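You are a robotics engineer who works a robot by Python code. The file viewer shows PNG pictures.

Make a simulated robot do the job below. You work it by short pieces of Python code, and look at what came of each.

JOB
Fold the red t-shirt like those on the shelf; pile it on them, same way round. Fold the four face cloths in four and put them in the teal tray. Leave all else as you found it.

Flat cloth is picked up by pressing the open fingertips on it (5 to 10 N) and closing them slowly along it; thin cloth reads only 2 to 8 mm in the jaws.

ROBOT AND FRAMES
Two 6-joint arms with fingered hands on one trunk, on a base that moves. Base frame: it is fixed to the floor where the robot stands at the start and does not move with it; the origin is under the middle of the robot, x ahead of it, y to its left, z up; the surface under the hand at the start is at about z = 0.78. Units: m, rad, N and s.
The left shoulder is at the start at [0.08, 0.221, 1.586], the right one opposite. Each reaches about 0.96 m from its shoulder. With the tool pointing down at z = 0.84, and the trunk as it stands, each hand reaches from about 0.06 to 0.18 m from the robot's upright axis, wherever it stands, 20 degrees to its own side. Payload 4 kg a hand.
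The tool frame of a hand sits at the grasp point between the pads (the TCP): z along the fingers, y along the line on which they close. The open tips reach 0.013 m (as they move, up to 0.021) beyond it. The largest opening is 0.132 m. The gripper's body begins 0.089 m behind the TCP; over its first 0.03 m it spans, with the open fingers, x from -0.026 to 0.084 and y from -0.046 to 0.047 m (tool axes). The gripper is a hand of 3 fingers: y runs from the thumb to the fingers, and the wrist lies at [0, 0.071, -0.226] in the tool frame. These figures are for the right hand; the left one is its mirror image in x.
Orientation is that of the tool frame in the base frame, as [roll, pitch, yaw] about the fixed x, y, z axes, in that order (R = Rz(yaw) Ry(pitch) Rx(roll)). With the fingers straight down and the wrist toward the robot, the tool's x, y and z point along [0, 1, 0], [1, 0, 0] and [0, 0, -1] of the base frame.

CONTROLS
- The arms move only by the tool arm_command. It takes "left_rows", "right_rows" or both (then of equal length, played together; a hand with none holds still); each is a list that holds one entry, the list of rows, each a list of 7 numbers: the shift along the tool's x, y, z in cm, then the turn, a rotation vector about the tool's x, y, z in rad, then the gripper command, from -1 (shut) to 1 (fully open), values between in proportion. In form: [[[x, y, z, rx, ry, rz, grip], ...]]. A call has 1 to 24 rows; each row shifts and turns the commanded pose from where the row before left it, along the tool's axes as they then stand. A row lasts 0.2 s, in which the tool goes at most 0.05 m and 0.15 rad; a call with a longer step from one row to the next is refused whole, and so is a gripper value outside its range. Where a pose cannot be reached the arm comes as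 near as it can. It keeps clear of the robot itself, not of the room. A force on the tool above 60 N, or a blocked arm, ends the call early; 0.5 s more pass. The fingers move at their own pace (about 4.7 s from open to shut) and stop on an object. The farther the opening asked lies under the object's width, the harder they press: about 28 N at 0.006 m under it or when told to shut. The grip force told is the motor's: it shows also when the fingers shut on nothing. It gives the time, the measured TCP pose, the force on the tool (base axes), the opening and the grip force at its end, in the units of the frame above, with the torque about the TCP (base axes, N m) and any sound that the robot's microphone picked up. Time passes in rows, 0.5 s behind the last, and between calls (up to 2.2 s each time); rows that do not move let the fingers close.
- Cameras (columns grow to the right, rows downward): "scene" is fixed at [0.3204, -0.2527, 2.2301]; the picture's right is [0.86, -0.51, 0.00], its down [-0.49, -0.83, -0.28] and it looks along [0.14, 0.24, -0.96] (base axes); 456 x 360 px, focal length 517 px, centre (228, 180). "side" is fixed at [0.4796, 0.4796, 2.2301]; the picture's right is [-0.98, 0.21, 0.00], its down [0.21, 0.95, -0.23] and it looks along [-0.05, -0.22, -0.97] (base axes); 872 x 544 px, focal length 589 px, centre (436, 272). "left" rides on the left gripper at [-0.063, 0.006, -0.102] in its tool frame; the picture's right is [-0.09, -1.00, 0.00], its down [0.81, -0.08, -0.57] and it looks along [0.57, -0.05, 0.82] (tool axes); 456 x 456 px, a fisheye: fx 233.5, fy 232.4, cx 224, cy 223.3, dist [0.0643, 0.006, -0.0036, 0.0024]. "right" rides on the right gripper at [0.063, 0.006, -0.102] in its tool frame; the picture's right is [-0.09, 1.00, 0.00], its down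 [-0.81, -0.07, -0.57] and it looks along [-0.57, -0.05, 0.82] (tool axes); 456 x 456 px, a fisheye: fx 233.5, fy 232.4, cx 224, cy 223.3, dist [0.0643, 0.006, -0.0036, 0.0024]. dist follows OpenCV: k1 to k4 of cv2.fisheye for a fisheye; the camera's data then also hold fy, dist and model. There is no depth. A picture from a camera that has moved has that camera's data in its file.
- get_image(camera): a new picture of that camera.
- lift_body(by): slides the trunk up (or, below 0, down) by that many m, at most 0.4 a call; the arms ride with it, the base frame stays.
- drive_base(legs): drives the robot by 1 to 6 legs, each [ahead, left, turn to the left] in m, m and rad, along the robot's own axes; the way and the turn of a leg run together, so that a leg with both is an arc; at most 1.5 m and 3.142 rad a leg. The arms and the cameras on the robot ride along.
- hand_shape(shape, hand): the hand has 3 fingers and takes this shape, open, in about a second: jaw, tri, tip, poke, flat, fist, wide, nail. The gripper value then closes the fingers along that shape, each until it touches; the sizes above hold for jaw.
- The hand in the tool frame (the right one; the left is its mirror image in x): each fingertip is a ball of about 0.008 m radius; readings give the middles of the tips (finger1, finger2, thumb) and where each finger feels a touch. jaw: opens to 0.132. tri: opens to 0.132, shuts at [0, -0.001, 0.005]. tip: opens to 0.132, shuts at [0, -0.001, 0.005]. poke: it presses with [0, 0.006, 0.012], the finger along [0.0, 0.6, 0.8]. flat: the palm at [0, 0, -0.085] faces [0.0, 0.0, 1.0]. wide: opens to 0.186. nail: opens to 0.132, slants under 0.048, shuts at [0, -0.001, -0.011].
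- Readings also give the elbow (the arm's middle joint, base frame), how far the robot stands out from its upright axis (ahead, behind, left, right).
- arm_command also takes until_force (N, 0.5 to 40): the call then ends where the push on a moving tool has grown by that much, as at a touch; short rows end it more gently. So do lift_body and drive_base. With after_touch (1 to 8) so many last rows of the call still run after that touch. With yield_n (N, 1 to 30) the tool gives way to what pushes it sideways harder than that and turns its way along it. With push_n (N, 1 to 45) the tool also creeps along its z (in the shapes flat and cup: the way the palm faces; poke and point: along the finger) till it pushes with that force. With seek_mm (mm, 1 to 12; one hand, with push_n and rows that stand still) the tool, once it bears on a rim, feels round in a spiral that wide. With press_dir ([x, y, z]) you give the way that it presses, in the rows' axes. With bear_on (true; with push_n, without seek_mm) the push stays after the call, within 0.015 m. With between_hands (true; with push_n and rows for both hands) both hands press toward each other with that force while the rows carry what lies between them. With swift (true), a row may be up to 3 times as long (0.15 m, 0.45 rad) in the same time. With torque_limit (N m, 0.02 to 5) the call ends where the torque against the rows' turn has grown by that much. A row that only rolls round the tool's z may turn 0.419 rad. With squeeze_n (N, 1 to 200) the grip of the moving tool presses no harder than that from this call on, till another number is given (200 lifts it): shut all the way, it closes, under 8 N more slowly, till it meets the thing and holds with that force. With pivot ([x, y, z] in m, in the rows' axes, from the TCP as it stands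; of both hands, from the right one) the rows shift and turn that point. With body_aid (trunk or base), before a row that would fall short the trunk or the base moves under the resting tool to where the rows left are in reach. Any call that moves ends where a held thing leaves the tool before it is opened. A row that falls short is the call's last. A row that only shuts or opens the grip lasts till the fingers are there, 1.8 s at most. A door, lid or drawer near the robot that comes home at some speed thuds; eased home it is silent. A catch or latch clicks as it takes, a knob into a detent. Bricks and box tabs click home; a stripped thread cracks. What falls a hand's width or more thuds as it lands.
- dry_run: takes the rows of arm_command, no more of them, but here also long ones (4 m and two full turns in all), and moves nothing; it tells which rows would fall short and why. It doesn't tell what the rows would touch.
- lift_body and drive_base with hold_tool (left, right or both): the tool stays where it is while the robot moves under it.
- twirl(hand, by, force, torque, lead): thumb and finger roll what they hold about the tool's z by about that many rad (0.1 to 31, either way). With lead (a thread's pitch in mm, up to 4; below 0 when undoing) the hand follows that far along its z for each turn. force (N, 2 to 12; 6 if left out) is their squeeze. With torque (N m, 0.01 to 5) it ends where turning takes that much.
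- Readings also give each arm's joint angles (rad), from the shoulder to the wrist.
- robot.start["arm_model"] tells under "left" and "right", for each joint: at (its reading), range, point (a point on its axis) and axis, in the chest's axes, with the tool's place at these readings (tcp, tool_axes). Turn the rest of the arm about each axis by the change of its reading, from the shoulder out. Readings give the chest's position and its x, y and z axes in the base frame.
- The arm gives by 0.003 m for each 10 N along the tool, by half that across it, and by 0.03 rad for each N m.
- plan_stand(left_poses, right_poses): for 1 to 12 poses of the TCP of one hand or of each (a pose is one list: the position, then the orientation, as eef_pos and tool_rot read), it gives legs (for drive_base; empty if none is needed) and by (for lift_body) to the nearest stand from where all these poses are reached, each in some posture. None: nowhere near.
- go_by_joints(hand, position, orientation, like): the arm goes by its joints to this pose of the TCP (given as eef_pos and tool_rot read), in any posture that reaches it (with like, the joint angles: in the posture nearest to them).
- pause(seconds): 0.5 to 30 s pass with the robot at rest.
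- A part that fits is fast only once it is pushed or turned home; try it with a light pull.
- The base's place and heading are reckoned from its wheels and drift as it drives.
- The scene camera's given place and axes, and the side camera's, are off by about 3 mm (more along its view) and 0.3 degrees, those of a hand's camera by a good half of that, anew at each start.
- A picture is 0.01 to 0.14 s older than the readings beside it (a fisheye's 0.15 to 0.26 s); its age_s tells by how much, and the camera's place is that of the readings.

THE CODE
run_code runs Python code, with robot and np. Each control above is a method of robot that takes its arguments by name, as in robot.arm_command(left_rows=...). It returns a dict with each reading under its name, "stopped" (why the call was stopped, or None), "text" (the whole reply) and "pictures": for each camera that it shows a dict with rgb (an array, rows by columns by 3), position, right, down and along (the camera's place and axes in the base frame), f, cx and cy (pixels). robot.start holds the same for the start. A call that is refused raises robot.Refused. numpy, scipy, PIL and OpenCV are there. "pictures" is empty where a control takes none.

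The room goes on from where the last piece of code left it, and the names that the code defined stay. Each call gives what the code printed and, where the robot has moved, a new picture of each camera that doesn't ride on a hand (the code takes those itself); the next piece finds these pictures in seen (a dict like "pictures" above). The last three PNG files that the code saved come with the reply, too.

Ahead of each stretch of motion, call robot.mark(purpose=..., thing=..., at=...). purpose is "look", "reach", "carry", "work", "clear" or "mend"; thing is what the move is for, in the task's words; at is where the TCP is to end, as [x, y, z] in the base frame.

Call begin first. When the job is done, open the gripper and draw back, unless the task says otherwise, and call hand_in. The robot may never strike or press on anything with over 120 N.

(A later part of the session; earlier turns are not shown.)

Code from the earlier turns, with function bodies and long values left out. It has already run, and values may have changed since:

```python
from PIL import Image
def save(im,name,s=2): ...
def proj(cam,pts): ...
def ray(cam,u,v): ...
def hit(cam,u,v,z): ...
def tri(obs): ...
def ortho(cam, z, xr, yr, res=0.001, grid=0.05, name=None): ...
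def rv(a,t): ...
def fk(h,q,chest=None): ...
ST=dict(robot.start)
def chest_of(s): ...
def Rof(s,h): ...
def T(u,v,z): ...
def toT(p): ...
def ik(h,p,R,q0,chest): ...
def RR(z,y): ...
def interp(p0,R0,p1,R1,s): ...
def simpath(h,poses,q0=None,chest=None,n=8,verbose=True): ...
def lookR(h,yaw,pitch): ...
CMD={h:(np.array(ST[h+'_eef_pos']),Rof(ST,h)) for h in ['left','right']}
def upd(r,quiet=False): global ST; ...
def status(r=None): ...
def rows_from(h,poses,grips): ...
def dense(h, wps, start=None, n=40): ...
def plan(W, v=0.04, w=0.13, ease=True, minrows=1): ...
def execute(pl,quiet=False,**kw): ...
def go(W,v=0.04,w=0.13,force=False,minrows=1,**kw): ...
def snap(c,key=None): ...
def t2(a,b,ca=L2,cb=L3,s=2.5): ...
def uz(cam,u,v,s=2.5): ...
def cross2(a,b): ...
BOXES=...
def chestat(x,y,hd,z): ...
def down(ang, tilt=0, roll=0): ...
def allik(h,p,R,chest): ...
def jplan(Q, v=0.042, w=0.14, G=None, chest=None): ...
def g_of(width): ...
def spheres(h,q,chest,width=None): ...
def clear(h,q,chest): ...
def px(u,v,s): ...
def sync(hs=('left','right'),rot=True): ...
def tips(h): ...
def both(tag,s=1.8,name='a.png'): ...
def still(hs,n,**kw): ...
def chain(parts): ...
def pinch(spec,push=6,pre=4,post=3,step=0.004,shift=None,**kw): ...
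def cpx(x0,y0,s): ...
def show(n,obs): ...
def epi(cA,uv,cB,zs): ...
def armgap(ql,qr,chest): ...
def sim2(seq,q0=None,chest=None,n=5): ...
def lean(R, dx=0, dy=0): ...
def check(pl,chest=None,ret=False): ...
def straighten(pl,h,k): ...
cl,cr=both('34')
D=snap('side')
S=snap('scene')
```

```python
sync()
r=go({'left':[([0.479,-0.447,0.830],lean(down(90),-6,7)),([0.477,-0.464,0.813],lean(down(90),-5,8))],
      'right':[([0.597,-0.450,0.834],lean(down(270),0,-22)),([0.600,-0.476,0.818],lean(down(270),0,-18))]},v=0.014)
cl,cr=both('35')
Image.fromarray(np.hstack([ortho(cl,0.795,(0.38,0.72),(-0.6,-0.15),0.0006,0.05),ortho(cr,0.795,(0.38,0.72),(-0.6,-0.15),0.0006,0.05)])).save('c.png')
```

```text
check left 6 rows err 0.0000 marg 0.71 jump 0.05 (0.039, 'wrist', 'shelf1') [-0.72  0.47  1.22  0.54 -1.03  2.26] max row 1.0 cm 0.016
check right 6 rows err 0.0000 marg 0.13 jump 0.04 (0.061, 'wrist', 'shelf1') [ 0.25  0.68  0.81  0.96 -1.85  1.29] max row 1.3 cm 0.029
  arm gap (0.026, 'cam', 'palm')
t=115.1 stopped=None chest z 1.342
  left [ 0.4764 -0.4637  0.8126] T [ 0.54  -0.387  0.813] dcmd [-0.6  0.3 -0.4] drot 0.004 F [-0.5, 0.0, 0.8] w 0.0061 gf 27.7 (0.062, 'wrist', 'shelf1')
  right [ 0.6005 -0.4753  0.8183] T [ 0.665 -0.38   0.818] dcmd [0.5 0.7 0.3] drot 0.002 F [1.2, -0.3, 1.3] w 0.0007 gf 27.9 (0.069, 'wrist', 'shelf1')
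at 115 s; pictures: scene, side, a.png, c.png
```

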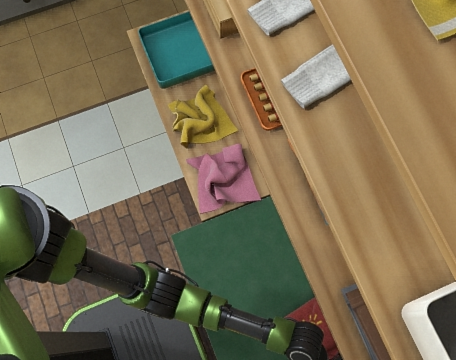

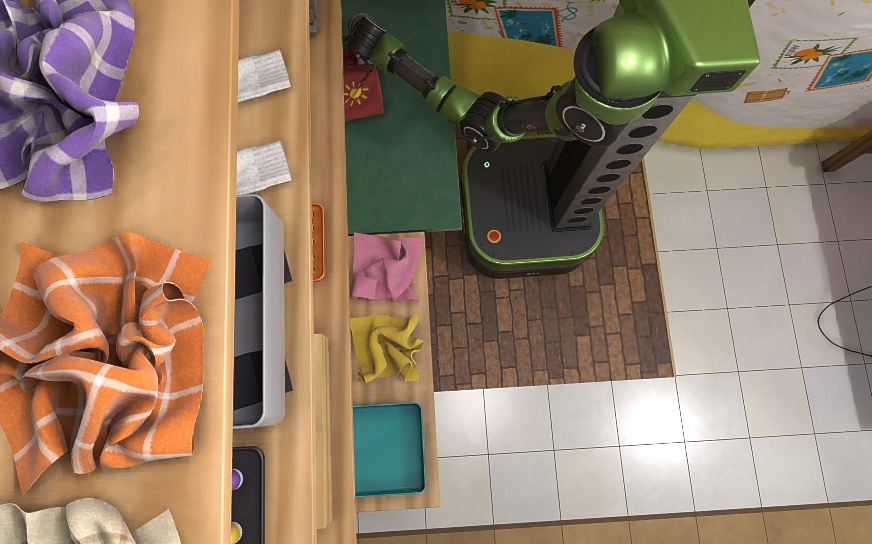

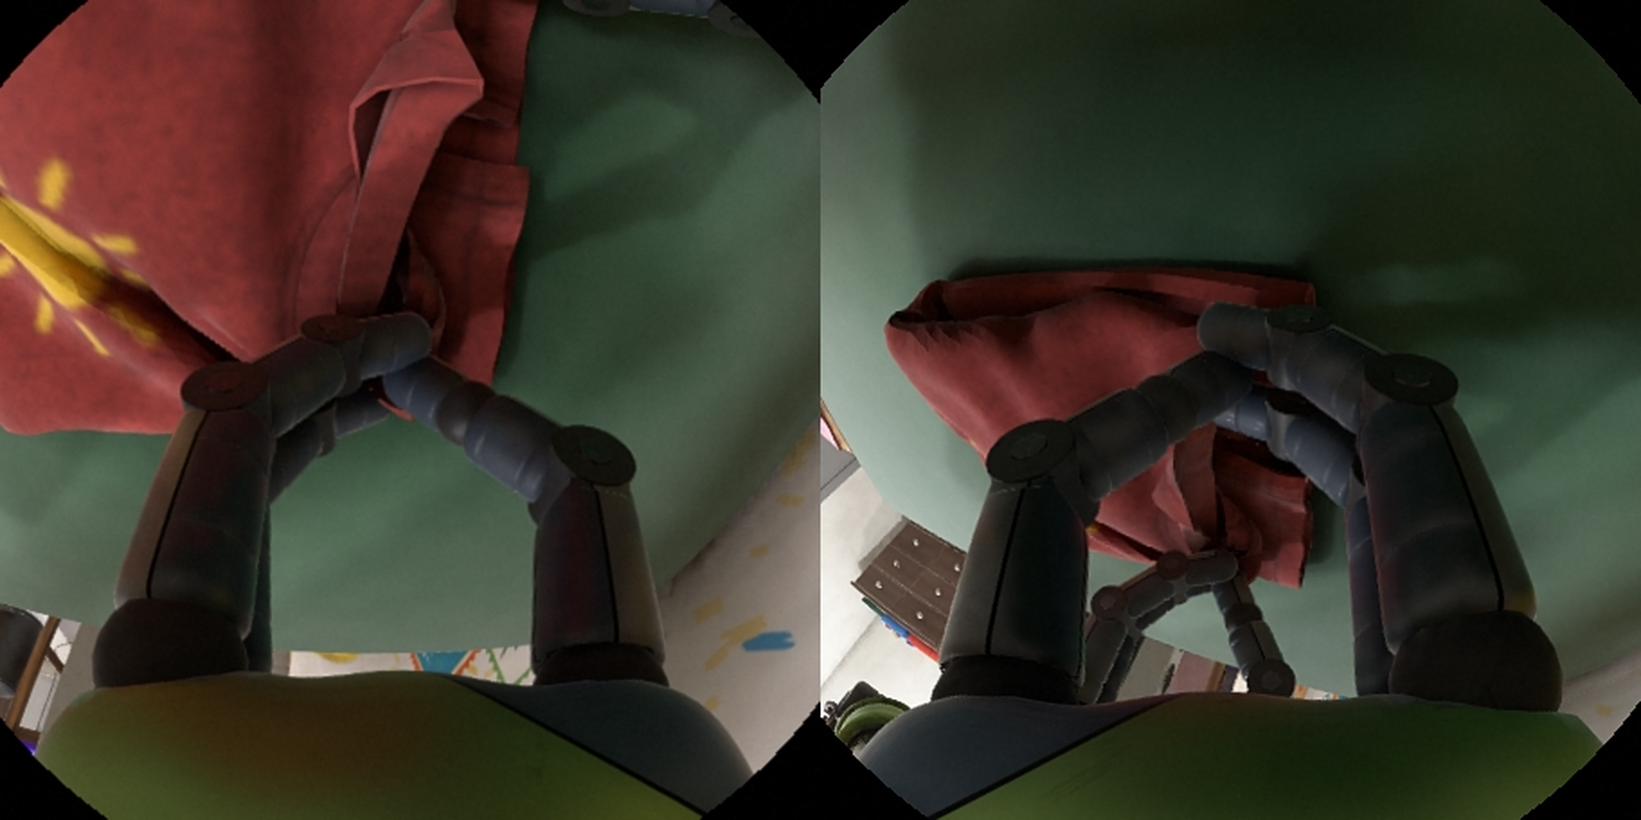

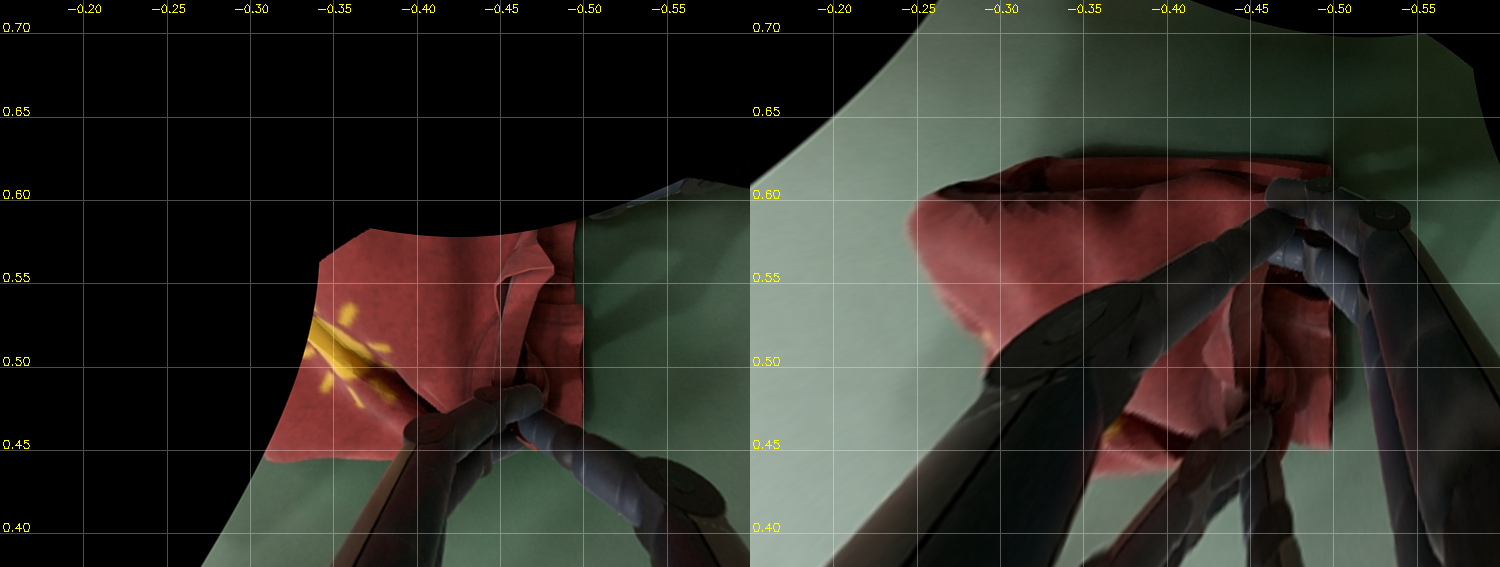

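```python
sync()
r=go({'left':[([0.489,-0.474,0.812],lean(down(88),-5,10))],
      'right':[([0.614,-0.494,0.815],lean(down(268),-3,-14))]},v=0.01)
cl,cr=both('36')
Image.fromarray(np.hstack([ortho(cl,0.795,(0.38,0.72),(-0.6,-0.15),0.0006,0.05),ortho(cr,0.795,(0.38,0.72),(-0.6,-0.15),0.0006,0.05)])).save('c.png')
```

```text
check left 4 rows err 0.0000 marg 0.75 jump 0.03 (0.062, 'wrist', 'shelf1') [-0.7   0.51  1.15  0.62 -1.    2.17] max row 0.5 cm 0.018
check right 4 rows err 0.0000 marg 0.17 jump 0.03 (0.065, 'wrist', 'shelf1') [ 0.25  0.69  0.82  0.91 -1.79  1.27] max row 0.8 cm 0.030
  arm gap (0.031, 'cam', 'palm')
t=116.8 stopped=None chest z 1.342
  left [ 0.4895 -0.4745  0.812 ] T [ 0.555 -0.396  0.812] dcmd [ 0.5 -0.5  0. ] drot 0.005 F [-1.3, -0.4, -0.5] w 0.0061 gf 28.1 (0.061, 'wrist', 'shelf1')
  right [ 0.6138 -0.4933  0.8145] T [ 0.681 -0.396  0.814] dcmd [-0.2  0.7 -0.5] drot 0.005 F [0.2, 0.0, 0.5] w 0.0007 gf 27.9 (0.063, 'wrist', 'shelf1')
at 117 s; pictures: scene, side, a.png, c.png
```

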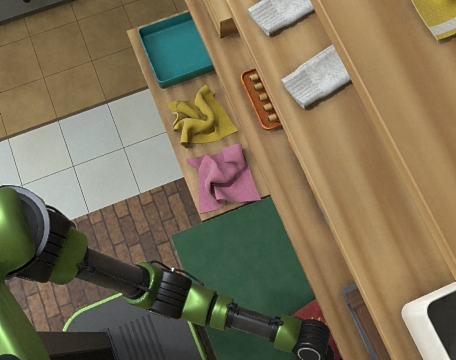

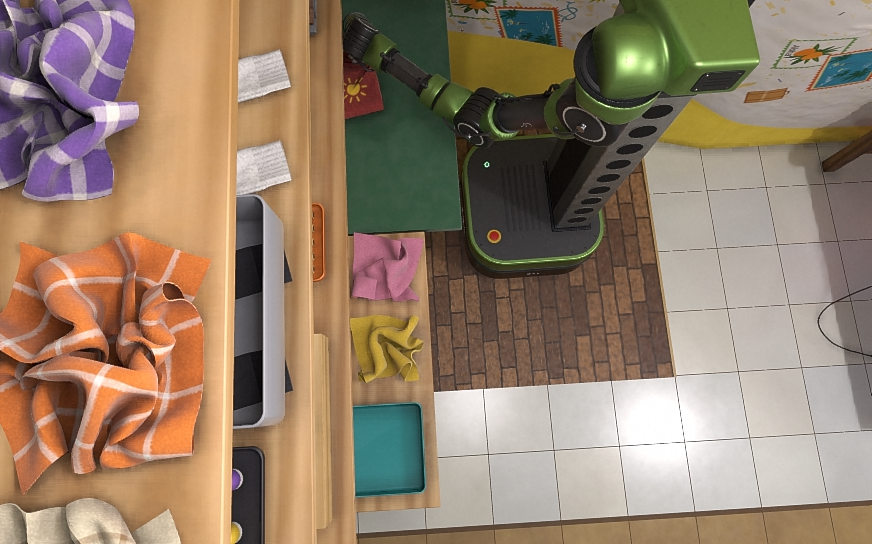

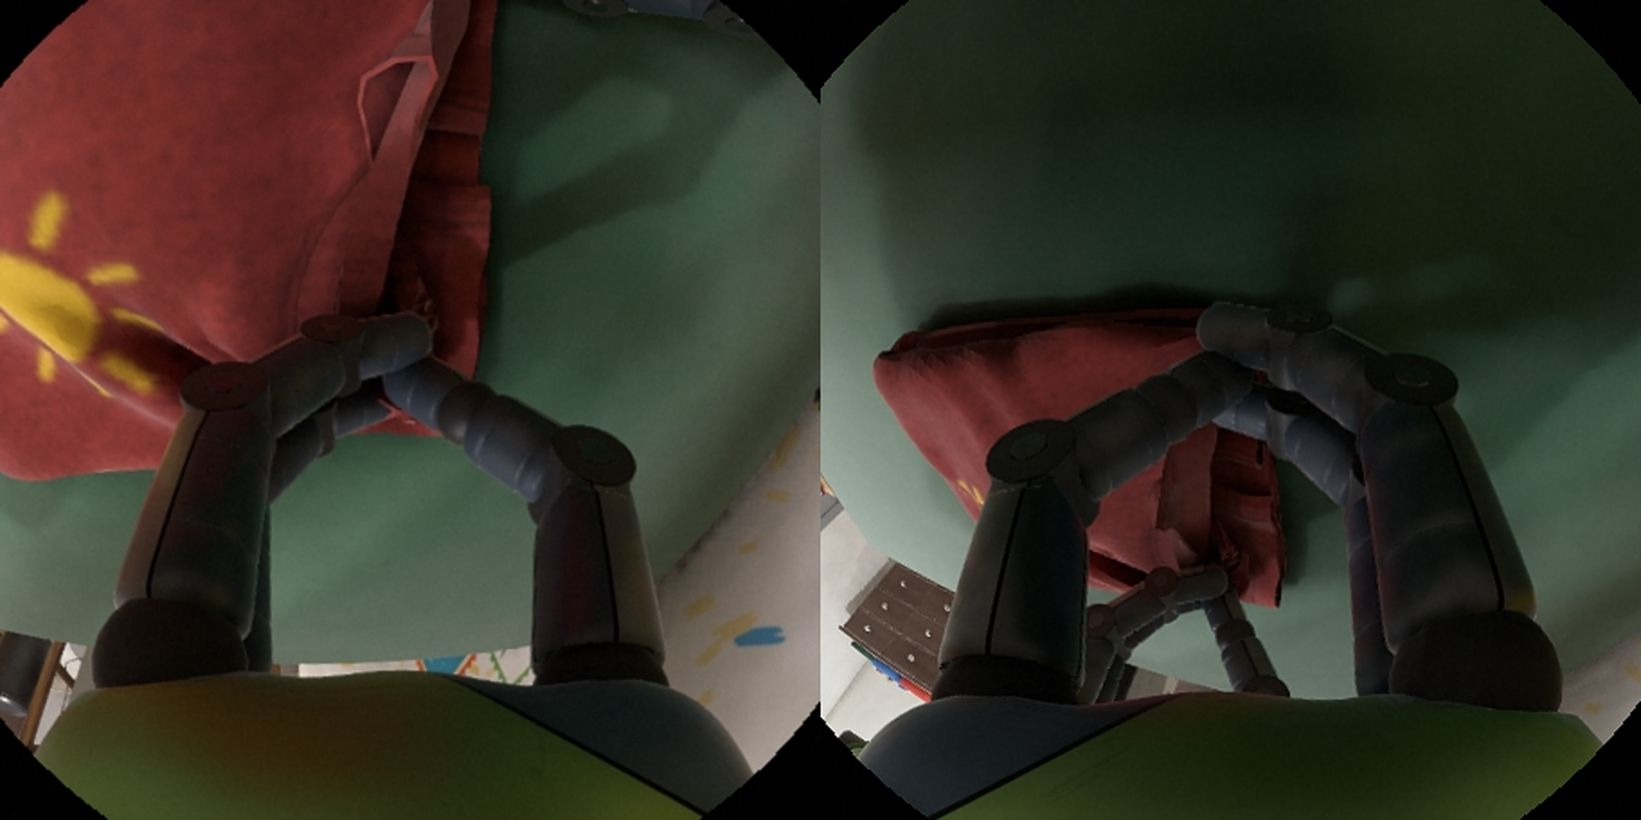

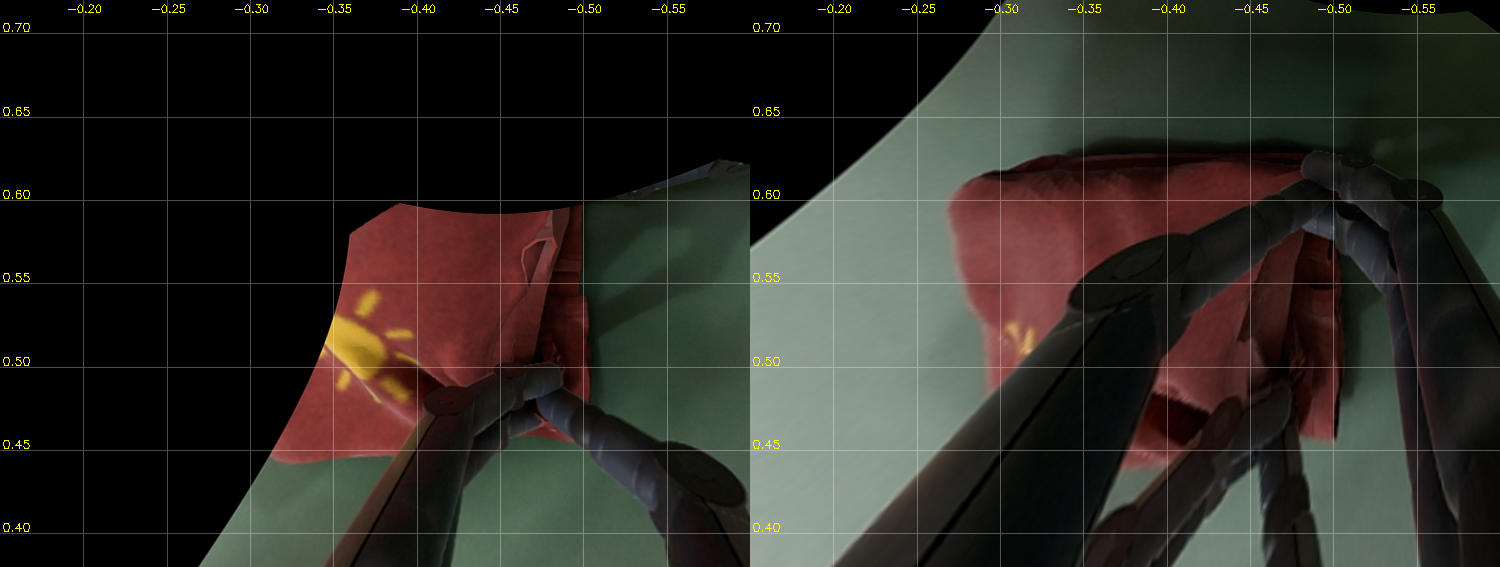

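```python
sync(); WID={'left':0.035,'right':0.035}
robot.mark(purpose='clear',thing='red t-shirt, folded in half',at=[0.45,-0.40,0.88])
pl=chain([({'left':[([0.489,-0.484,0.815],lean(down(88),-5,12),g_of(0.03))],'right':[([0.614,-0.503,0.817],lean(down(268),-3,-6),g_of(0.03))]},dict(minrows=7,ease=False)),
          ({'left':[([0.489,-0.530,0.818],lean(down(88),-3,24)),([0.485,-0.52,0.86],lean(down(88),-8,22)),([0.44,-0.37,0.89],lean(down(80),-12,8))],
            'right':[([0.612,-0.545,0.815],lean(down(268),-3,0)),([0.60,-0.555,0.845],lean(down(262),-10,-4)),([0.53,-0.53,0.865],lean(down(235),-14,-4))]},dict(v=0.03))])
if check(pl): r=execute(pl)
cl,cr=both('37')
Image.fromarray(np.hstack([ortho(cl,0.797,(0.38,0.72),(-0.6,-0.15),0.0006,0.05),ortho(cr,0.797,(0.38,0.72),(-0.6,-0.15),0.0006,0.05)])).save('c.png')
```

```text
check left 17 rows err 0.0000 marg 0.63 jump 0.18 (0.036, 'wrist', 'shelf1') [-0.67  0.22  1.81  0.52 -1.38  2.17] max row 2.8 cm 0.121
check right 17 rows err 0.0000 marg 0.21 jump 0.14 (0.014, 'wrist', 'shelf1') [ 0.36  0.22  1.71  0.87 -1.61  1.8 ] max row 2.4 cm 0.101
  arm gap (0.022, 'cam', 'palm')
t=120.7 stopped=None chest z 1.342
  left [ 0.4404 -0.3693  0.8889] T [ 0.491 -0.299  0.889] dcmd [ 0.4  0.7 -1.1] drot 0.011 F [-1.0, -1.8, -1.2] w 0.0292 gf 0.0 (0.054, 'wrist', 'shelf1')
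  right [ 0.5296 -0.5304  0.8654] T [ 0.603 -0.445  0.865] dcmd [-0.4 -0.4  0.4] drot 0.007 F [0.9, 0.4, -0.5] w 0.0295 gf 0.0 (0.015, 'wrist', 'shelf1')
at 121 s; pictures: scene, side, a.png, c.png
```

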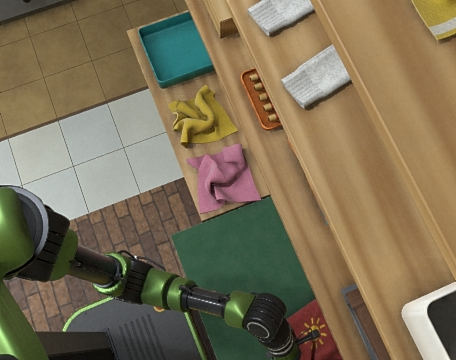

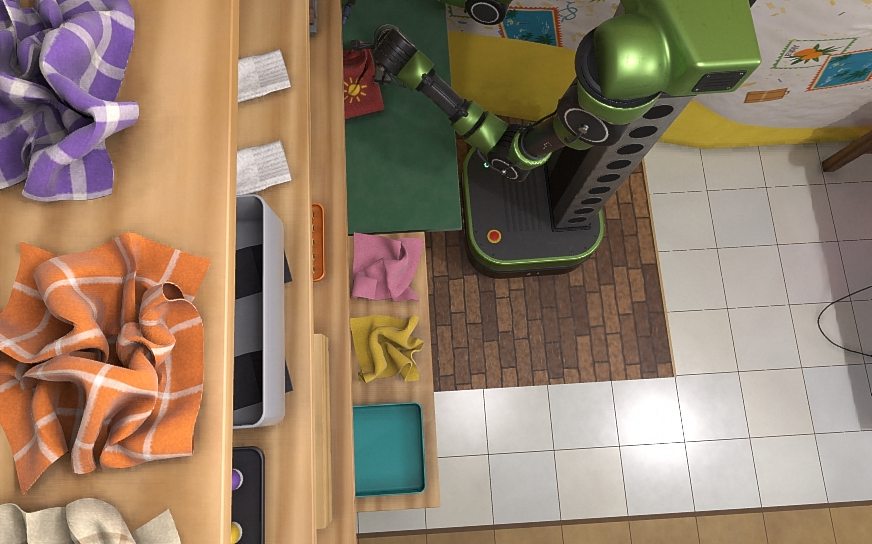

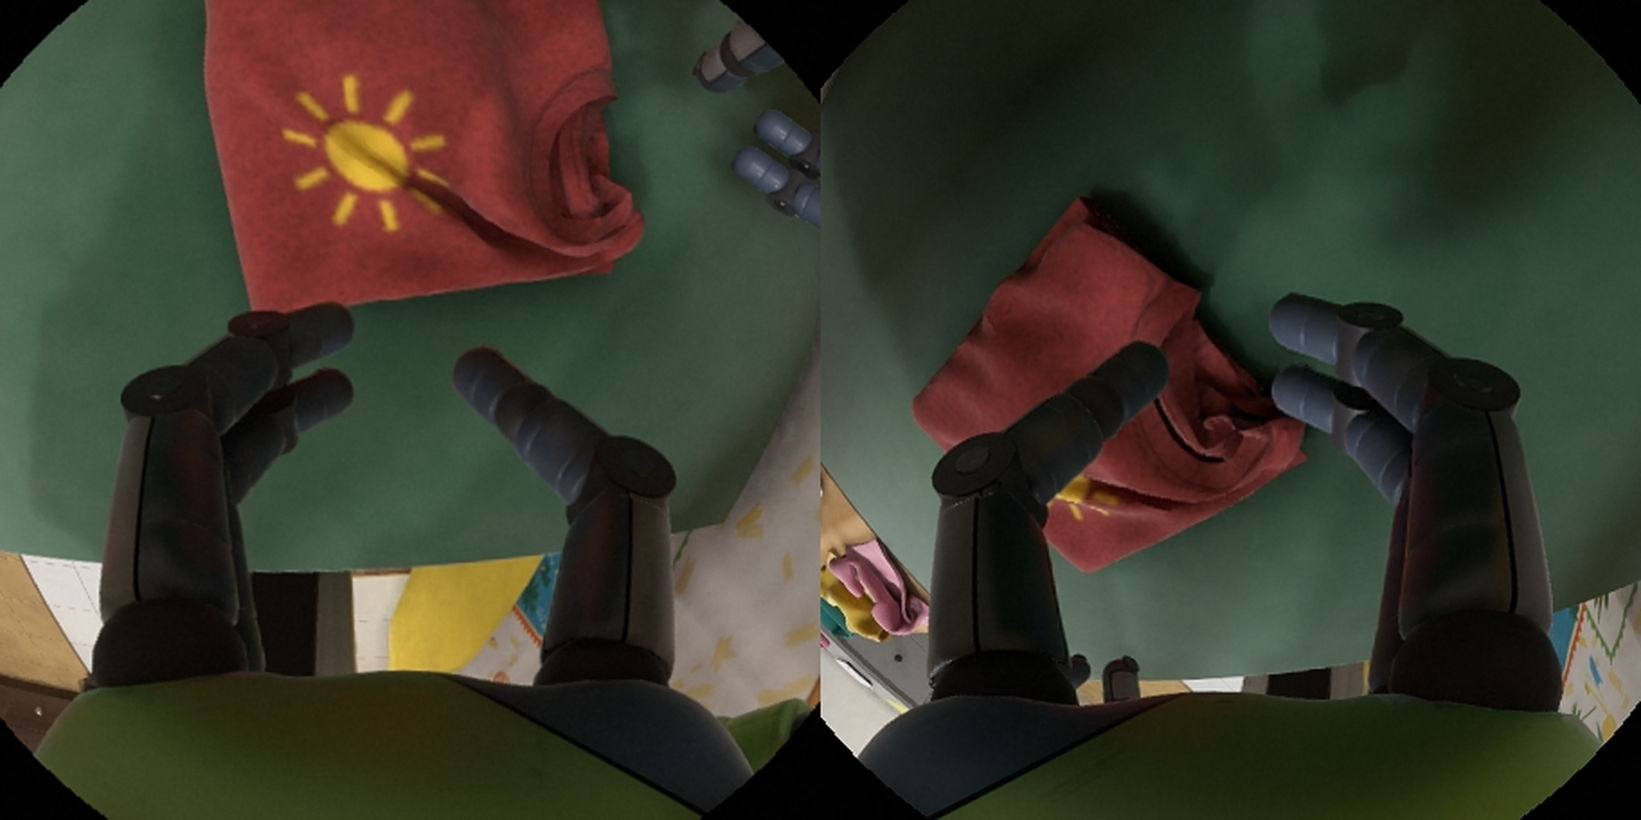

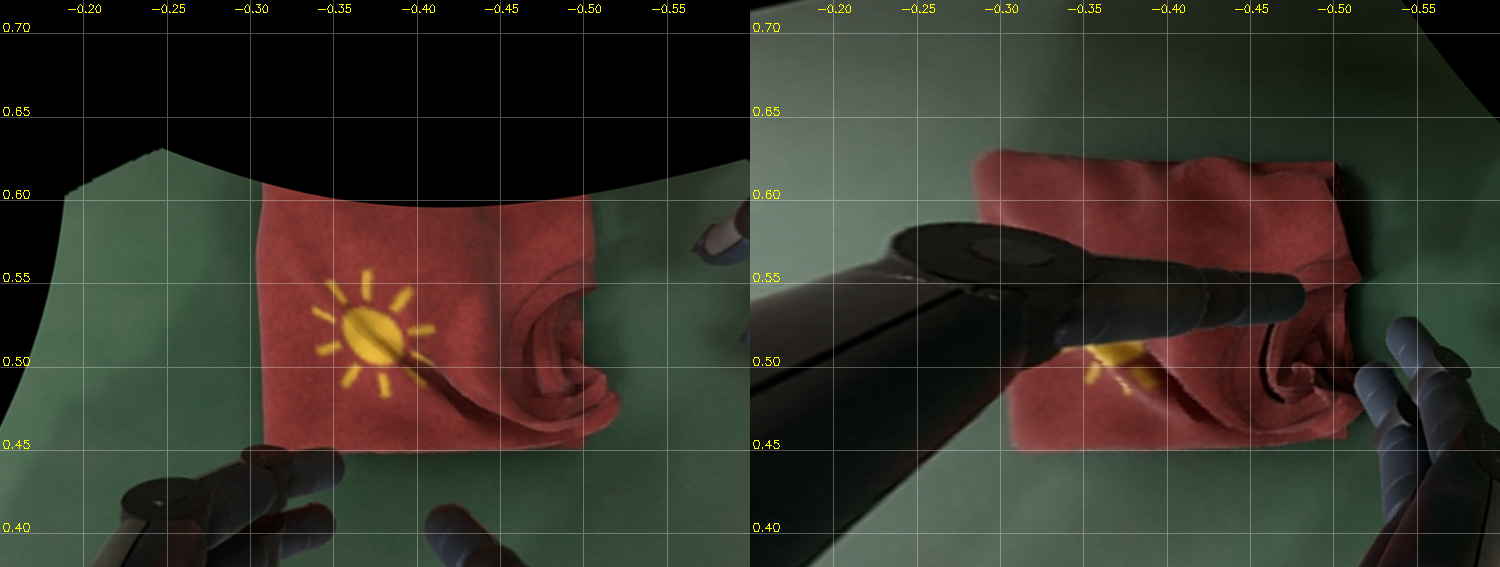

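```python
BOXES['pile']=([0.625,-0.09,1.16],[0.81,0.12,1.20]); BOXES['flutes']=([0.58,0.135,1.16],[0.87,0.30,1.185]); BOXES['pants']=([0.57,-0.52,1.16],[0.87,-0.19,1.19])
sync(); ch=chest_of(ST)
ql,e,m=ik('left',np.array([0.455,-0.335,0.87]),down(180,roll=10),[-0.8,0.2,0,1.8,-0.6,-1.4,-2.3],ch); print(ql,e,m)
qr,e,m=ik('right',np.array([0.46,-0.478,0.865]),down(183,roll=10),[0.15,0,0,2,0.3,-1.2,2.7],ch); print(qr,e,m)
pl=jplan({'left':[ql],'right':[qr]},G={'left':g_of(0.048),'right':g_of(0.048)}); straighten(pl,'left',0.6)
N=len(pl['left'][0])
pl['left']=([(p+np.array([-0.01,0.07,0.01])*np.sin(np.pi*(i+1)/N),R) for i,(p,R) in enumerate(pl['left'][0])],pl['left'][1])
WID={'left':0.048,'right':0.048}
print(check(pl))
AB=180-8.6
def TP(u,v,z,roll,ang=AB): return (T(u,v,z),down(ang,roll=roll))
WID={'left':0.01,'right':0.01}
print('low trunk')
q=sim2([{'left':([0.485,-0.335,0.795],down(180,roll=6)),'right':([0.485,-0.475,0.795],down(180,roll=6))},
      {'left':([0.49,-0.335,0.85],down(180,roll=25)),'right':([0.49,-0.475,0.85],down(180,roll=25))},
      {'left':TP(0.50,-0.09,0.99,35),'right':TP(0.50,-0.23,0.99,35)}],{'left':ql,'right':qr})
for zc in [1.586,1.45]:
  print('trunk',zc)
  ch2=(ch[0]+[0,0,zc-ch[0][2]],ch[1])
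  sim2([{'left':TP(0.49,-0.07,1.36,35),'right':TP(0.49,-0.21,1.36,35)},
      {'left':TP(0.58,0.04,1.37,60),'right':TP(0.58,-0.10,1.37,60)},
      {'left':TP(0.74,0.088,1.36,72),'right':TP(0.74,-0.052,1.36,72)},
      {'left':TP(0.69,0.088,1.28,60),'right':TP(0.69,-0.052,1.28,60)},
      {'left':TP(0.655,0.088,1.225,45),'right':TP(0.655,-0.052,1.225,45)}],q,ch2)
```

```text
[-0.86387532  0.24290735  0.          1.71288634 -0.71010838 -1.4283067
 -2.2336014 ] 1.6159955791690613e-08 0.5788232961158117
[ 0.16421776 -0.09720188  0.          2.10442414  0.2908661  -1.18089608
  2.79577671] 5.3196867109110626e-08 0.20619328736819797
check left 36 rows err 0.0000 marg 0.50 jump 0.14 (0.058, 'wrist', 'shelf1') [-0.86  0.24  1.71 -0.71 -1.43 -2.23] max row 0.9 cm 0.140
check right 36 rows err 0.0000 marg 0.21 jump 0.03 (0.016, 'wrist', 'shelf1') [ 0.16 -0.1   2.1   0.29 -1.18  2.8 ] max row 0.3 cm 0.030
  arm gap (0.029, 'wrist', 'wrist')
True
low trunk
err 0.0000 marg 0.14 jump 0.06 (0.083, 'wrist', 'shelf1', 'right') (0.02, 'wrist', 'wrist') [-0.79  0.28  1.46 -0.65 -1.25 -2.17] [ 0.11 -0.04  1.86  0.2  -1.04  2.86]
err 0.0000 marg 0.16 jump 0.07 (0.094, 'palm', 'table', 'left') (0.02, 'wrist', 'wrist') [-0.89  0.19  1.62 -0.98 -1.21 -2.04] [ 0.16 -0.19  2.04  0.39 -0.77  2.73]
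err 0.1017 marg 0.00 jump 0.21 (0.082, 'fing', 'shelf1', 'left') (0.02, 'wrist', 'wrist') [-0.62 -0.18  2.37 -0.69 -1.05 -2.58] [-0.15 -0.33  2.44  0.16 -0.75  3.  ]
trunk 1.586
err 0.1054 marg 0.00 jump 0.65 (0.027, 'fing', 'shelf2', 'right') (0.029, 'wrist', 'wrist') [-0.59  0.1   2.57 -0.57 -1.44 -2.89] [-0.63  0.37  2.57 -0.6  -1.76  3.  ]
err 0.1418 marg 0.00 jump 0.42 (0.0, 'fing', 'shelf2', 'right') (0.052, 'wrist', 'wrist') [-0.12 -0.13  2.47 -0.19 -0.61 -3.  ] [-0.44  0.04  2.3  -0.07 -0.59  3.  ]
err 0.1385 marg 0.00 jump 0.14 (0.018, 'palm', 'shelf2', 'right') (0.13, 'palm', 'palm') [ 0.01  0.16  1.93 -0.13 -0.13 -3.  ] [-0.4   0.33  1.67  0.02 -0.02  3.  ]
err 0.1402 marg 0.00 jump 0.03 (0.046, 'tip', 'pile', 'right') (0.131, 'palm', 'palm') [-0.    0.02  2.01 -0.14 -0.28 -3.  ] [-0.41  0.2   1.75  0.07 -0.15  3.  ]
err 0.1547 marg 0.00 jump 0.06 (-0.006, 'tip', 'pile', 'left') (0.137, 'palm', 'palm') [-0.02 -0.02  2.05 -0.15 -0.55 -3.  ] [-0.4   0.16  1.79  0.11 -0.4   3.  ]
trunk 1.45
err 0.0823 marg 0.00 jump 0.58 (0.01, 'tip', 'shelf1', 'right') (0.001, 'elbow', 'elbow') [-0.56  0.53  2.57 -0.55 -1.79 -3.  ] [-0.69  0.67  2.57 -0.75 -1.93  3.  ]
err 0.1040 marg 0.00 jump 0.16 (-0.008, 'fing', 'shelf2', 'right') (0.016, 'elbow', 'elbow') [-0.17  0.26  2.57 -0.24 -1.07 -3.  ] [-0.75  0.56  2.38 -0.63 -1.31  3.  ]
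err 0.1218 marg 0.00 jump 0.19 (-0.007, 'palm', 'shelf2', 'right') (0.071, 'wrist', 'wrist') [-0.01  0.37  2.1  -0.13 -0.5  -3.  ] [-0.45  0.53  1.87 -0.14 -0.45  3.  ]
err 0.1386 marg 0.00 jump 0.04 (0.045, 'palm', 'shelf2', 'right') (0.109, 'wrist', 'wrist') [-0.02  0.22  2.21 -0.14 -0.67 -3.  ] [-0.47  0.4   1.99 -0.13 -0.65  3.  ]
err 0.1540 marg 0.00 jump 0.06 (-0.007, 'tip', 'pile', 'left') (0.104, 'wrist', 'wrist') [-0.03  0.19  2.26 -0.13 -0.95 -3.  ] [-0.5   0.4   2.02 -0.16 -0.96  3.  ]
at 121 s; pictures: none, as the robot has not moved
```

```python
def TPd(u,v,z,roll,angT): return (T(u,v,z),down(angT-8.6,roll=roll))
WID={'left':0.01,'right':0.01}
q=sim2([{'left':([0.475,-0.322,0.84],down(118,roll=6)),'right':([0.47,-0.472,0.84],down(208,roll=6))},
      {'left':([0.486,-0.34,0.795],down(118,roll=6)),'right':([0.486,-0.465,0.795],down(208,roll=6))},
      {'left':([0.49,-0.33,0.86],down(118,roll=22)),'right':([0.49,-0.46,0.86],down(212,roll=22))},
      {'left':TPd(0.50,-0.09,0.99,32,135),'right':TPd(0.50,-0.225,0.99,32,228)}])
for zc in [1.586,1.45,1.342]:
  print('trunk',zc)
  ch2=(ch[0]+[0,0,zc-ch[0][2]],ch[1])
  q2={h:q[h] for h in q}
  sim2([{'left':TPd(0.50,-0.02,1.25,40,135),'right':TPd(0.50,-0.155,1.25,40,228)},
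      {'left':TPd(0.51,0.03,1.37,50,135),'right':TPd(0.51,-0.105,1.37,50,228)},
      {'left':TPd(0.60,0.07,1.37,64,140),'right':TPd(0.60,-0.065,1.37,64,225)},
      {'left':TPd(0.74,0.085,1.36,72,140),'right':TPd(0.74,-0.05,1.36,72,222)},
      {'left':TPd(0.69,0.085,1.28,55,135),'right':TPd(0.69,-0.05,1.28,55,222)},
      {'left':TPd(0.66,0.085,1.225,40,130),'right':TPd(0.66,-0.05,1.225,40,222)}],q2,ch2)
```

```text
err 0.0000 marg 0.24 jump 0.13 (0.023, 'wrist', 'shelf1', 'right') (0.066, 'fing', 'fing') [-0.58  0.18  1.73  0.28 -1.15  2.76] [ 0.22  0.    1.94  0.58 -1.38  2.35]
err 0.0000 marg 0.24 jump 0.04 (0.064, 'wrist', 'shelf1', 'left') (0.041, 'fing', 'fing') [-0.59  0.22  1.55  0.3  -1.01  2.73] [ 0.19  0.01  1.8   0.58 -1.25  2.3 ]
err 0.0000 marg 0.29 jump 0.06 (0.082, 'wrist', 'shelf1', 'left') (0.045, 'fing', 'fing') [-0.52  0.08  1.81  0.48 -0.91  2.62] [ 0.3  -0.04  1.95  0.89 -1.27  2.16]
err 0.0000 marg 0.21 jump 0.13 (0.052, 'cam', 'shelf1', 'right') (0.067, 'fing', 'fing') [-0.11 -0.13  2.35  0.71 -1.17  2.56] [-0.05 -0.13  2.35  0.79 -1.21  2.51]
trunk 1.586
err 0.0000 marg 0.20 jump 0.07 (0.064, 'tip', 'pants', 'right') (0.083, 'tip', 'tip') [ 0.19 -0.17  2.36  1.07 -1.22  2.33] [-0.25 -0.15  2.34  0.71 -0.96  2.57]
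err 0.0000 marg 0.11 jump 0.05 (0.041, 'cam', 'shelf2', 'right') (0.084, 'tip', 'tip') [ 0.41  0.04  2.45  1.28 -1.35  2.52] [-0.37  0.03  2.45  0.55 -0.99  2.82]
err 0.0000 marg 0.17 jump 0.09 (0.022, 'palm', 'shelf2', 'right') (0.086, 'tip', 'tip') [ 0.43  0.11  2.15  1.49 -1.08  2.23] [-0.39  0.11  2.14  0.75 -0.55  2.57]
err 0.0000 marg 0.50 jump 0.22 (0.023, 'palm', 'shelf2', 'right') (0.09, 'tip', 'tip') [ 0.34  0.38  1.63  1.75 -0.96  1.85] [-0.33  0.37  1.64  1.49 -0.36  1.81]
err 0.0000 marg 0.55 jump 0.18 (0.05, 'wrist', 'shelf2', 'left') (0.087, 'tip', 'tip') [ 0.37  0.31  1.7   1.48 -1.17  2.01] [-0.38  0.27  1.75  0.79 -0.49  2.45]
err 0.0000 marg 0.28 jump 0.08 (-0.003, 'tip', 'pile', 'left') (0.084, 'tip', 'tip') [ 0.36  0.31  1.71  1.27 -1.36  2.08] [-0.42  0.27  1.76  0.47 -0.7   2.72]
trunk 1.45
err 0.0000 marg 0.02 jump 0.08 (0.021, 'tip', 'shelf1', 'left') (0.083, 'tip', 'tip') [ 0.19  0.15  2.55  0.97 -1.5   2.77] [-0.25  0.16  2.53  0.58 -1.37  2.9 ]
err 0.0177 marg 0.00 jump 0.06 (0.042, 'cam', 'shelf2', 'right') (0.084, 'tip', 'tip') [ 0.41  0.45  2.53  1.21 -1.51  2.99] [-0.36  0.42  2.52  0.49 -1.38  3.  ]
err 0.0100 marg 0.00 jump 0.11 (0.022, 'palm', 'shelf2', 'right') (0.087, 'tip', 'tip') [ 0.43  0.39  2.29  1.29 -1.16  2.68] [-0.39  0.39  2.27  0.48 -0.89  2.92]
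err 0.0000 marg 0.13 jump 0.11 (0.023, 'palm', 'shelf2', 'right') (0.09, 'tip', 'tip') [ 0.34  0.55  1.8   1.5  -0.94  2.27] [-0.33  0.55  1.8   0.81 -0.51  2.55]
err 0.0000 marg 0.19 jump 0.09 (0.05, 'wrist', 'shelf2', 'left') (0.087, 'tip', 'tip') [ 0.37  0.48  1.88  1.34 -1.23  2.38] [-0.38  0.45  1.93  0.49 -0.78  2.81]
err 0.0000 marg 0.10 jump 0.05 (-0.003, 'tip', 'pile', 'left') (0.084, 'tip', 'tip') [ 0.36  0.48  1.88  1.22 -1.47  2.41] [-0.42  0.45  1.94  0.34 -1.03  2.9 ]
trunk 1.342
err 0.0278 marg 0.00 jump 0.16 (0.021, 'cam', 'shelf1', 'right') (0.083, 'tip', 'tip') [ 0.2   0.47  2.56  1.   -1.66  3.  ] [-0.25  0.47  2.55  0.58 -1.62  3.  ]
err 0.0558 marg 0.00 jump 0.07 (0.043, 'cam', 'shelf2', 'right') (0.086, 'tip', 'tip') [ 0.44  0.7   2.4   1.31 -1.5   3.  ] [-0.44  0.77  2.46  0.37 -1.63  3.  ]
err 0.0476 marg 0.00 jump 0.13 (0.024, 'palm', 'shelf2', 'left') (0.088, 'tip', 'tip') [ 0.43  0.69  2.28  1.18 -1.25  2.97] [-0.38  0.67  2.25  0.45 -1.12  3.  ]
err 0.0057 marg 0.00 jump 0.10 (0.024, 'palm', 'shelf2', 'left') (0.091, 'tip', 'tip') [ 0.34  0.75  1.82  1.34 -0.97  2.54] [-0.33  0.75  1.83  0.59 -0.68  2.82]
err 0.0000 marg 0.05 jump 0.07 (0.044, 'fore', 'shelf1', 'right') (0.087, 'tip', 'tip') [ 0.37  0.69  1.91  1.27 -1.29  2.63] [-0.38  0.67  1.97  0.41 -1.01  2.95]
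err 0.0000 marg 0.01 jump 0.05 (-0.003, 'tip', 'pile', 'left') (0.084, 'tip', 'tip') [ 0.36  0.69  1.92  1.2  -1.56  2.64] [-0.42  0.67  1.98  0.31 -1.27  2.99]
at 121 s; pictures: none, as the robot has not moved
```

```python
sync(); WID={'left':0.046,'right':0.046}
RL=down(119,roll=6); RRt=down(205,roll=6)
robot.mark(purpose='reach',thing='folded red t-shirt, near corners',at=[0.4765,-0.321,0.797])
r=go({'left':[([0.4745,-0.319,0.845],RL,g_of(0.047)),([0.4765,-0.321,0.810],RL)],'right':[([0.467,-0.472,0.845],RRt,g_of(0.047)),([0.467,-0.469,0.810],RRt)]},v=0.03)
print(tips('left'),tips('right'))
cl,cr=both('38')
Image.fromarray(np.hstack([ortho(cl,0.79,(0.40,0.66),(-0.56,-0.26),0.0004,0.025),ortho(cr,0.79,(0.40,0.66),(-0.56,-0.26),0.0004,0.025)])).save('c.png')
```

```text
check left 8 rows err 0.0000 marg 0.23 jump 0.11 (0.053, 'wrist', 'shelf1') [-0.58  0.17  1.66  0.28 -1.07  2.76] max row 2.3 cm 0.125
check right 8 rows err 0.0000 marg 0.42 jump 0.11 (0.019, 'wrist', 'shelf1') [ 0.2  -0.03  1.89  0.56 -1.27  2.36] max row 2.2 cm 0.096
  arm gap (0.054, 'fing', 'fing')
t=122.8 stopped=None chest z 1.342
  left [ 0.4759 -0.3208  0.8106] T [ 0.519 -0.246  0.811] dcmd [-0.6  0.2  0.6] drot 0.003 F [-0.5, -1.0, -0.4] w 0.045 gf 0.1 (0.083, 'wrist', 'shelf1')
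  right [ 0.4671 -0.4689  0.81  ] T [ 0.532 -0.394  0.81 ] dcmd [0.1 0.1 0. ] drot 0.007 F [0.4, 0.1, 0.3] w 0.0461 gf 0.1 (0.087, 'wrist', 'shelf1')
[[ 0.47085142 -0.28871216  0.80311519]
 [ 0.45043089 -0.29993621  0.80234551]
 [ 0.49155583 -0.34915421  0.81041629]] [[ 0.44441968 -0.49287848  0.80177653]
 [ 0.43382952 -0.47100249  0.80157774]
 [ 0.4968359  -0.45556442  0.80980459]]
at 123 s; pictures: scene, side, a.png, c.png
```

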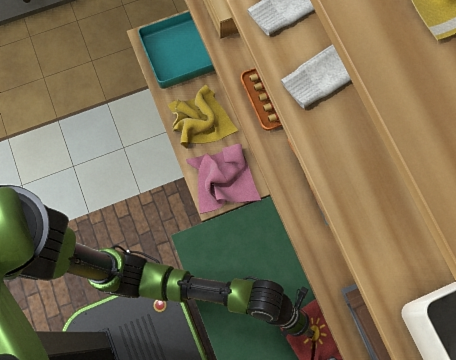

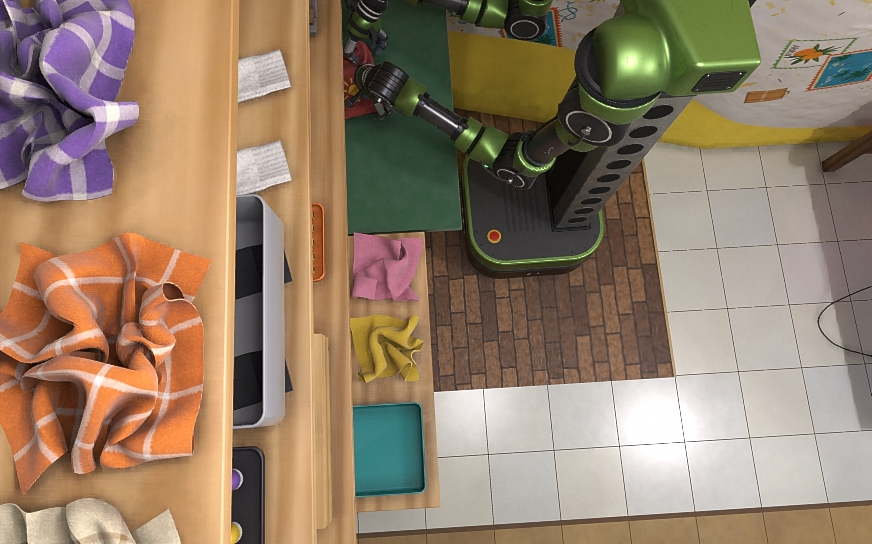

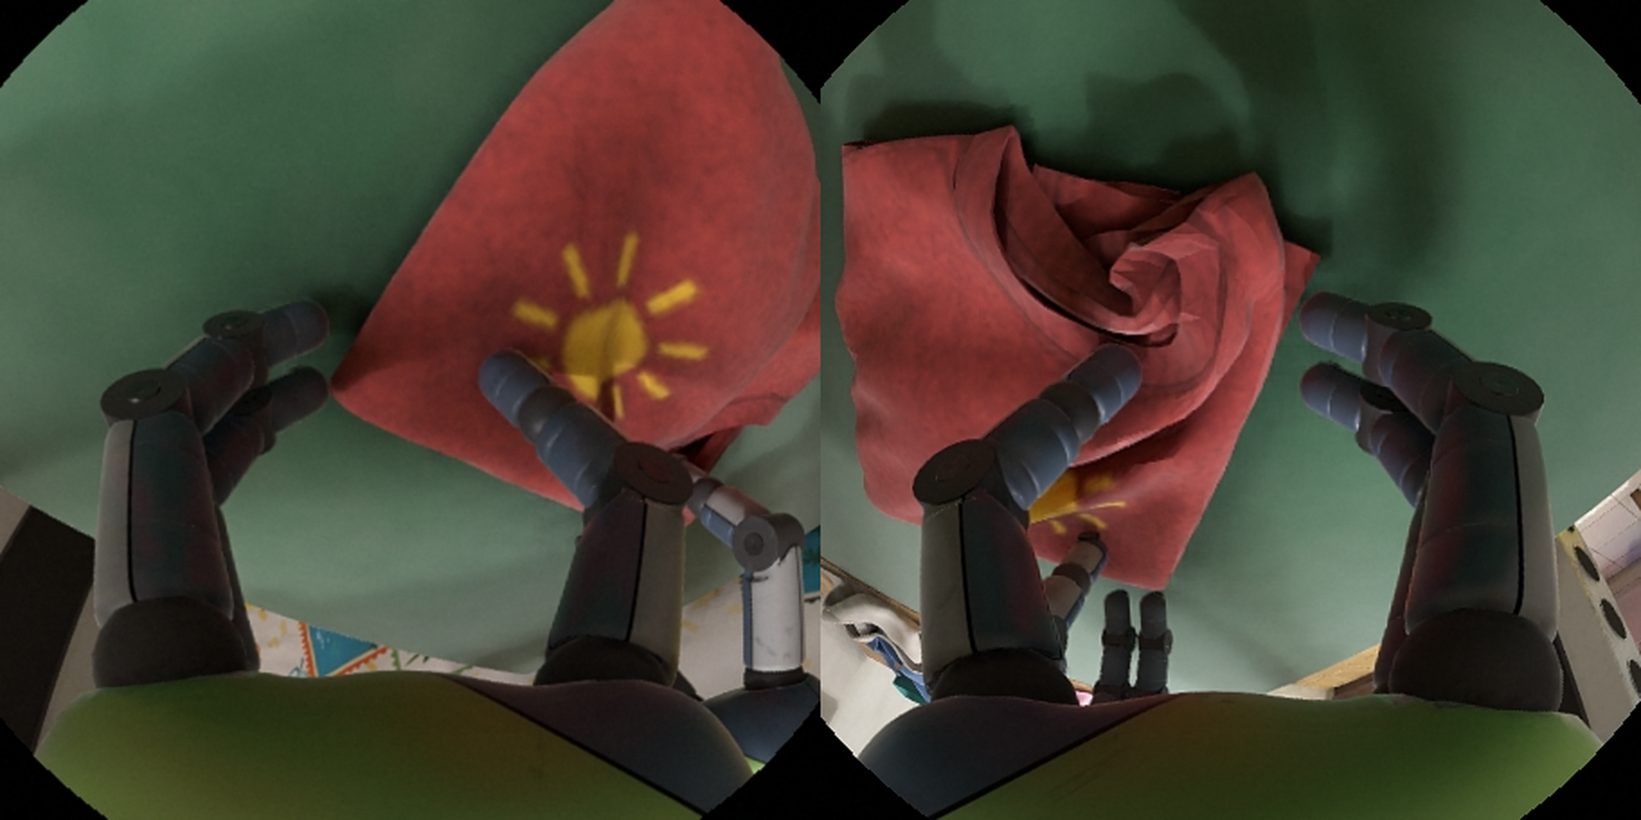

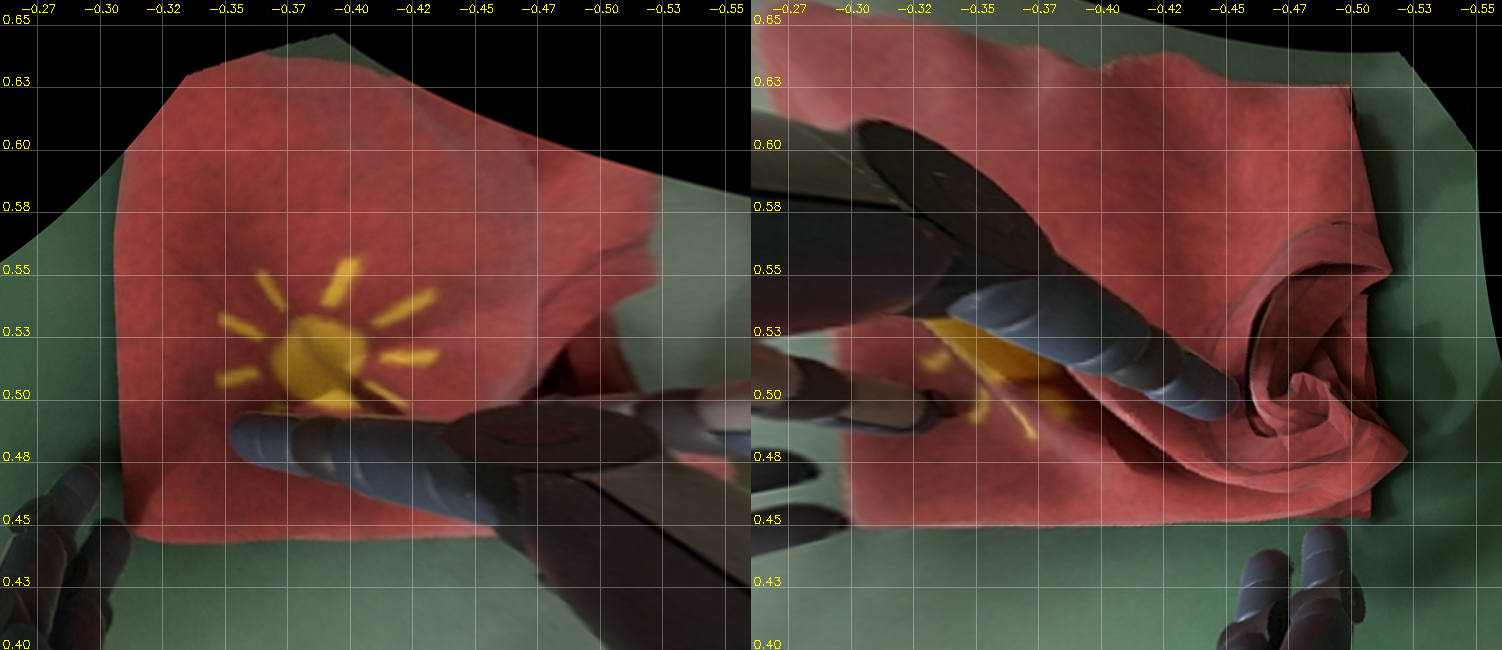

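```python
sync()
robot.mark(purpose='carry',thing='folded red t-shirt, to the pile on the shelf',at=list(np.round(T(0.66,0.085,1.225),3)))
r=pinch({'left':-1,'right':-1},push=7,pre=6,shift={'left':[0.0,0.001,0],'right':[0,0.002,0]})
both('39',name='b.png')
if ST['left_gripper_width']>0.007 and ST['right_gripper_width']>0.007:
    pL=CMD['left'][0]; pR=CMD['right'][0]
    r=go({'left':[(pL+[0.003,0.003,0.05],down(119,roll=20))],'right':[(pR+[0.003,0.001,0.05],down(210,roll=20))]},v=0.014)
    cl,cr=both('40')
```

```text
t=127.0 stopped=None chest z 1.342
  left [ 0.4858 -0.3378  0.7957] T [ 0.531 -0.261  0.796] dcmd [0. 0. 0.] drot 0.003 F [-1.9, 3.6, 5.6] w 0.0155 gf 28.3 (0.087, 'palm', 'table')
  right [ 0.4875 -0.4573  0.7936] T [ 0.55  -0.379  0.794] dcmd [0. 0. 0.] drot 0.002 F [-3.7, -1.3, 7.0] w 0.0148 gf 28.1 (0.084, 'palm', 'table')
left [[-0.0117, 0.0123, 0.0027], [0.012, 0.0115, 0.0029], [0.0003, -0.0069, -0.0011]]
right [[0.0117, 0.0106, 0.0035], [-0.0119, 0.0118, 0.0027], [-0.0002, -0.0063, -0.0013]]
check left 5 rows err 0.0000 marg 0.26 jump 0.06 (0.086, 'wrist', 'shelf1') [-0.54  0.1   1.76  0.43 -0.89  2.66] max row 1.3 cm 0.062
check right 5 rows err 0.0000 marg 0.65 jump 0.08 (0.089, 'palm', 'table') [ 0.27 -0.05  1.92  0.83 -1.22  2.19] max row 1.3 cm 0.066
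  arm gap (0.041, 'fing', 'fing')
t=129.5 stopped=None chest z 1.342
  left [ 0.4897 -0.3363  0.8432] T [ 0.534 -0.259  0.843] dcmd [ 0.9 -1.5 -2.5] drot 0.002 F [-0.8, -1.7, -1.8] w 0.0137 gf 28.1 (0.089, 'wrist', 'shelf1')
  right [ 0.4909 -0.4565  0.8409] T [ 0.554 -0.378  0.841] dcmd [ 0.4 -0.2 -2.7] drot 0.005 F [1.1, 0.3, -0.5] w 0.0122 gf 28.1 (0.095, 'wrist', 'shelf1')
at 130 s; pictures: scene, side, b.png, a.png
```

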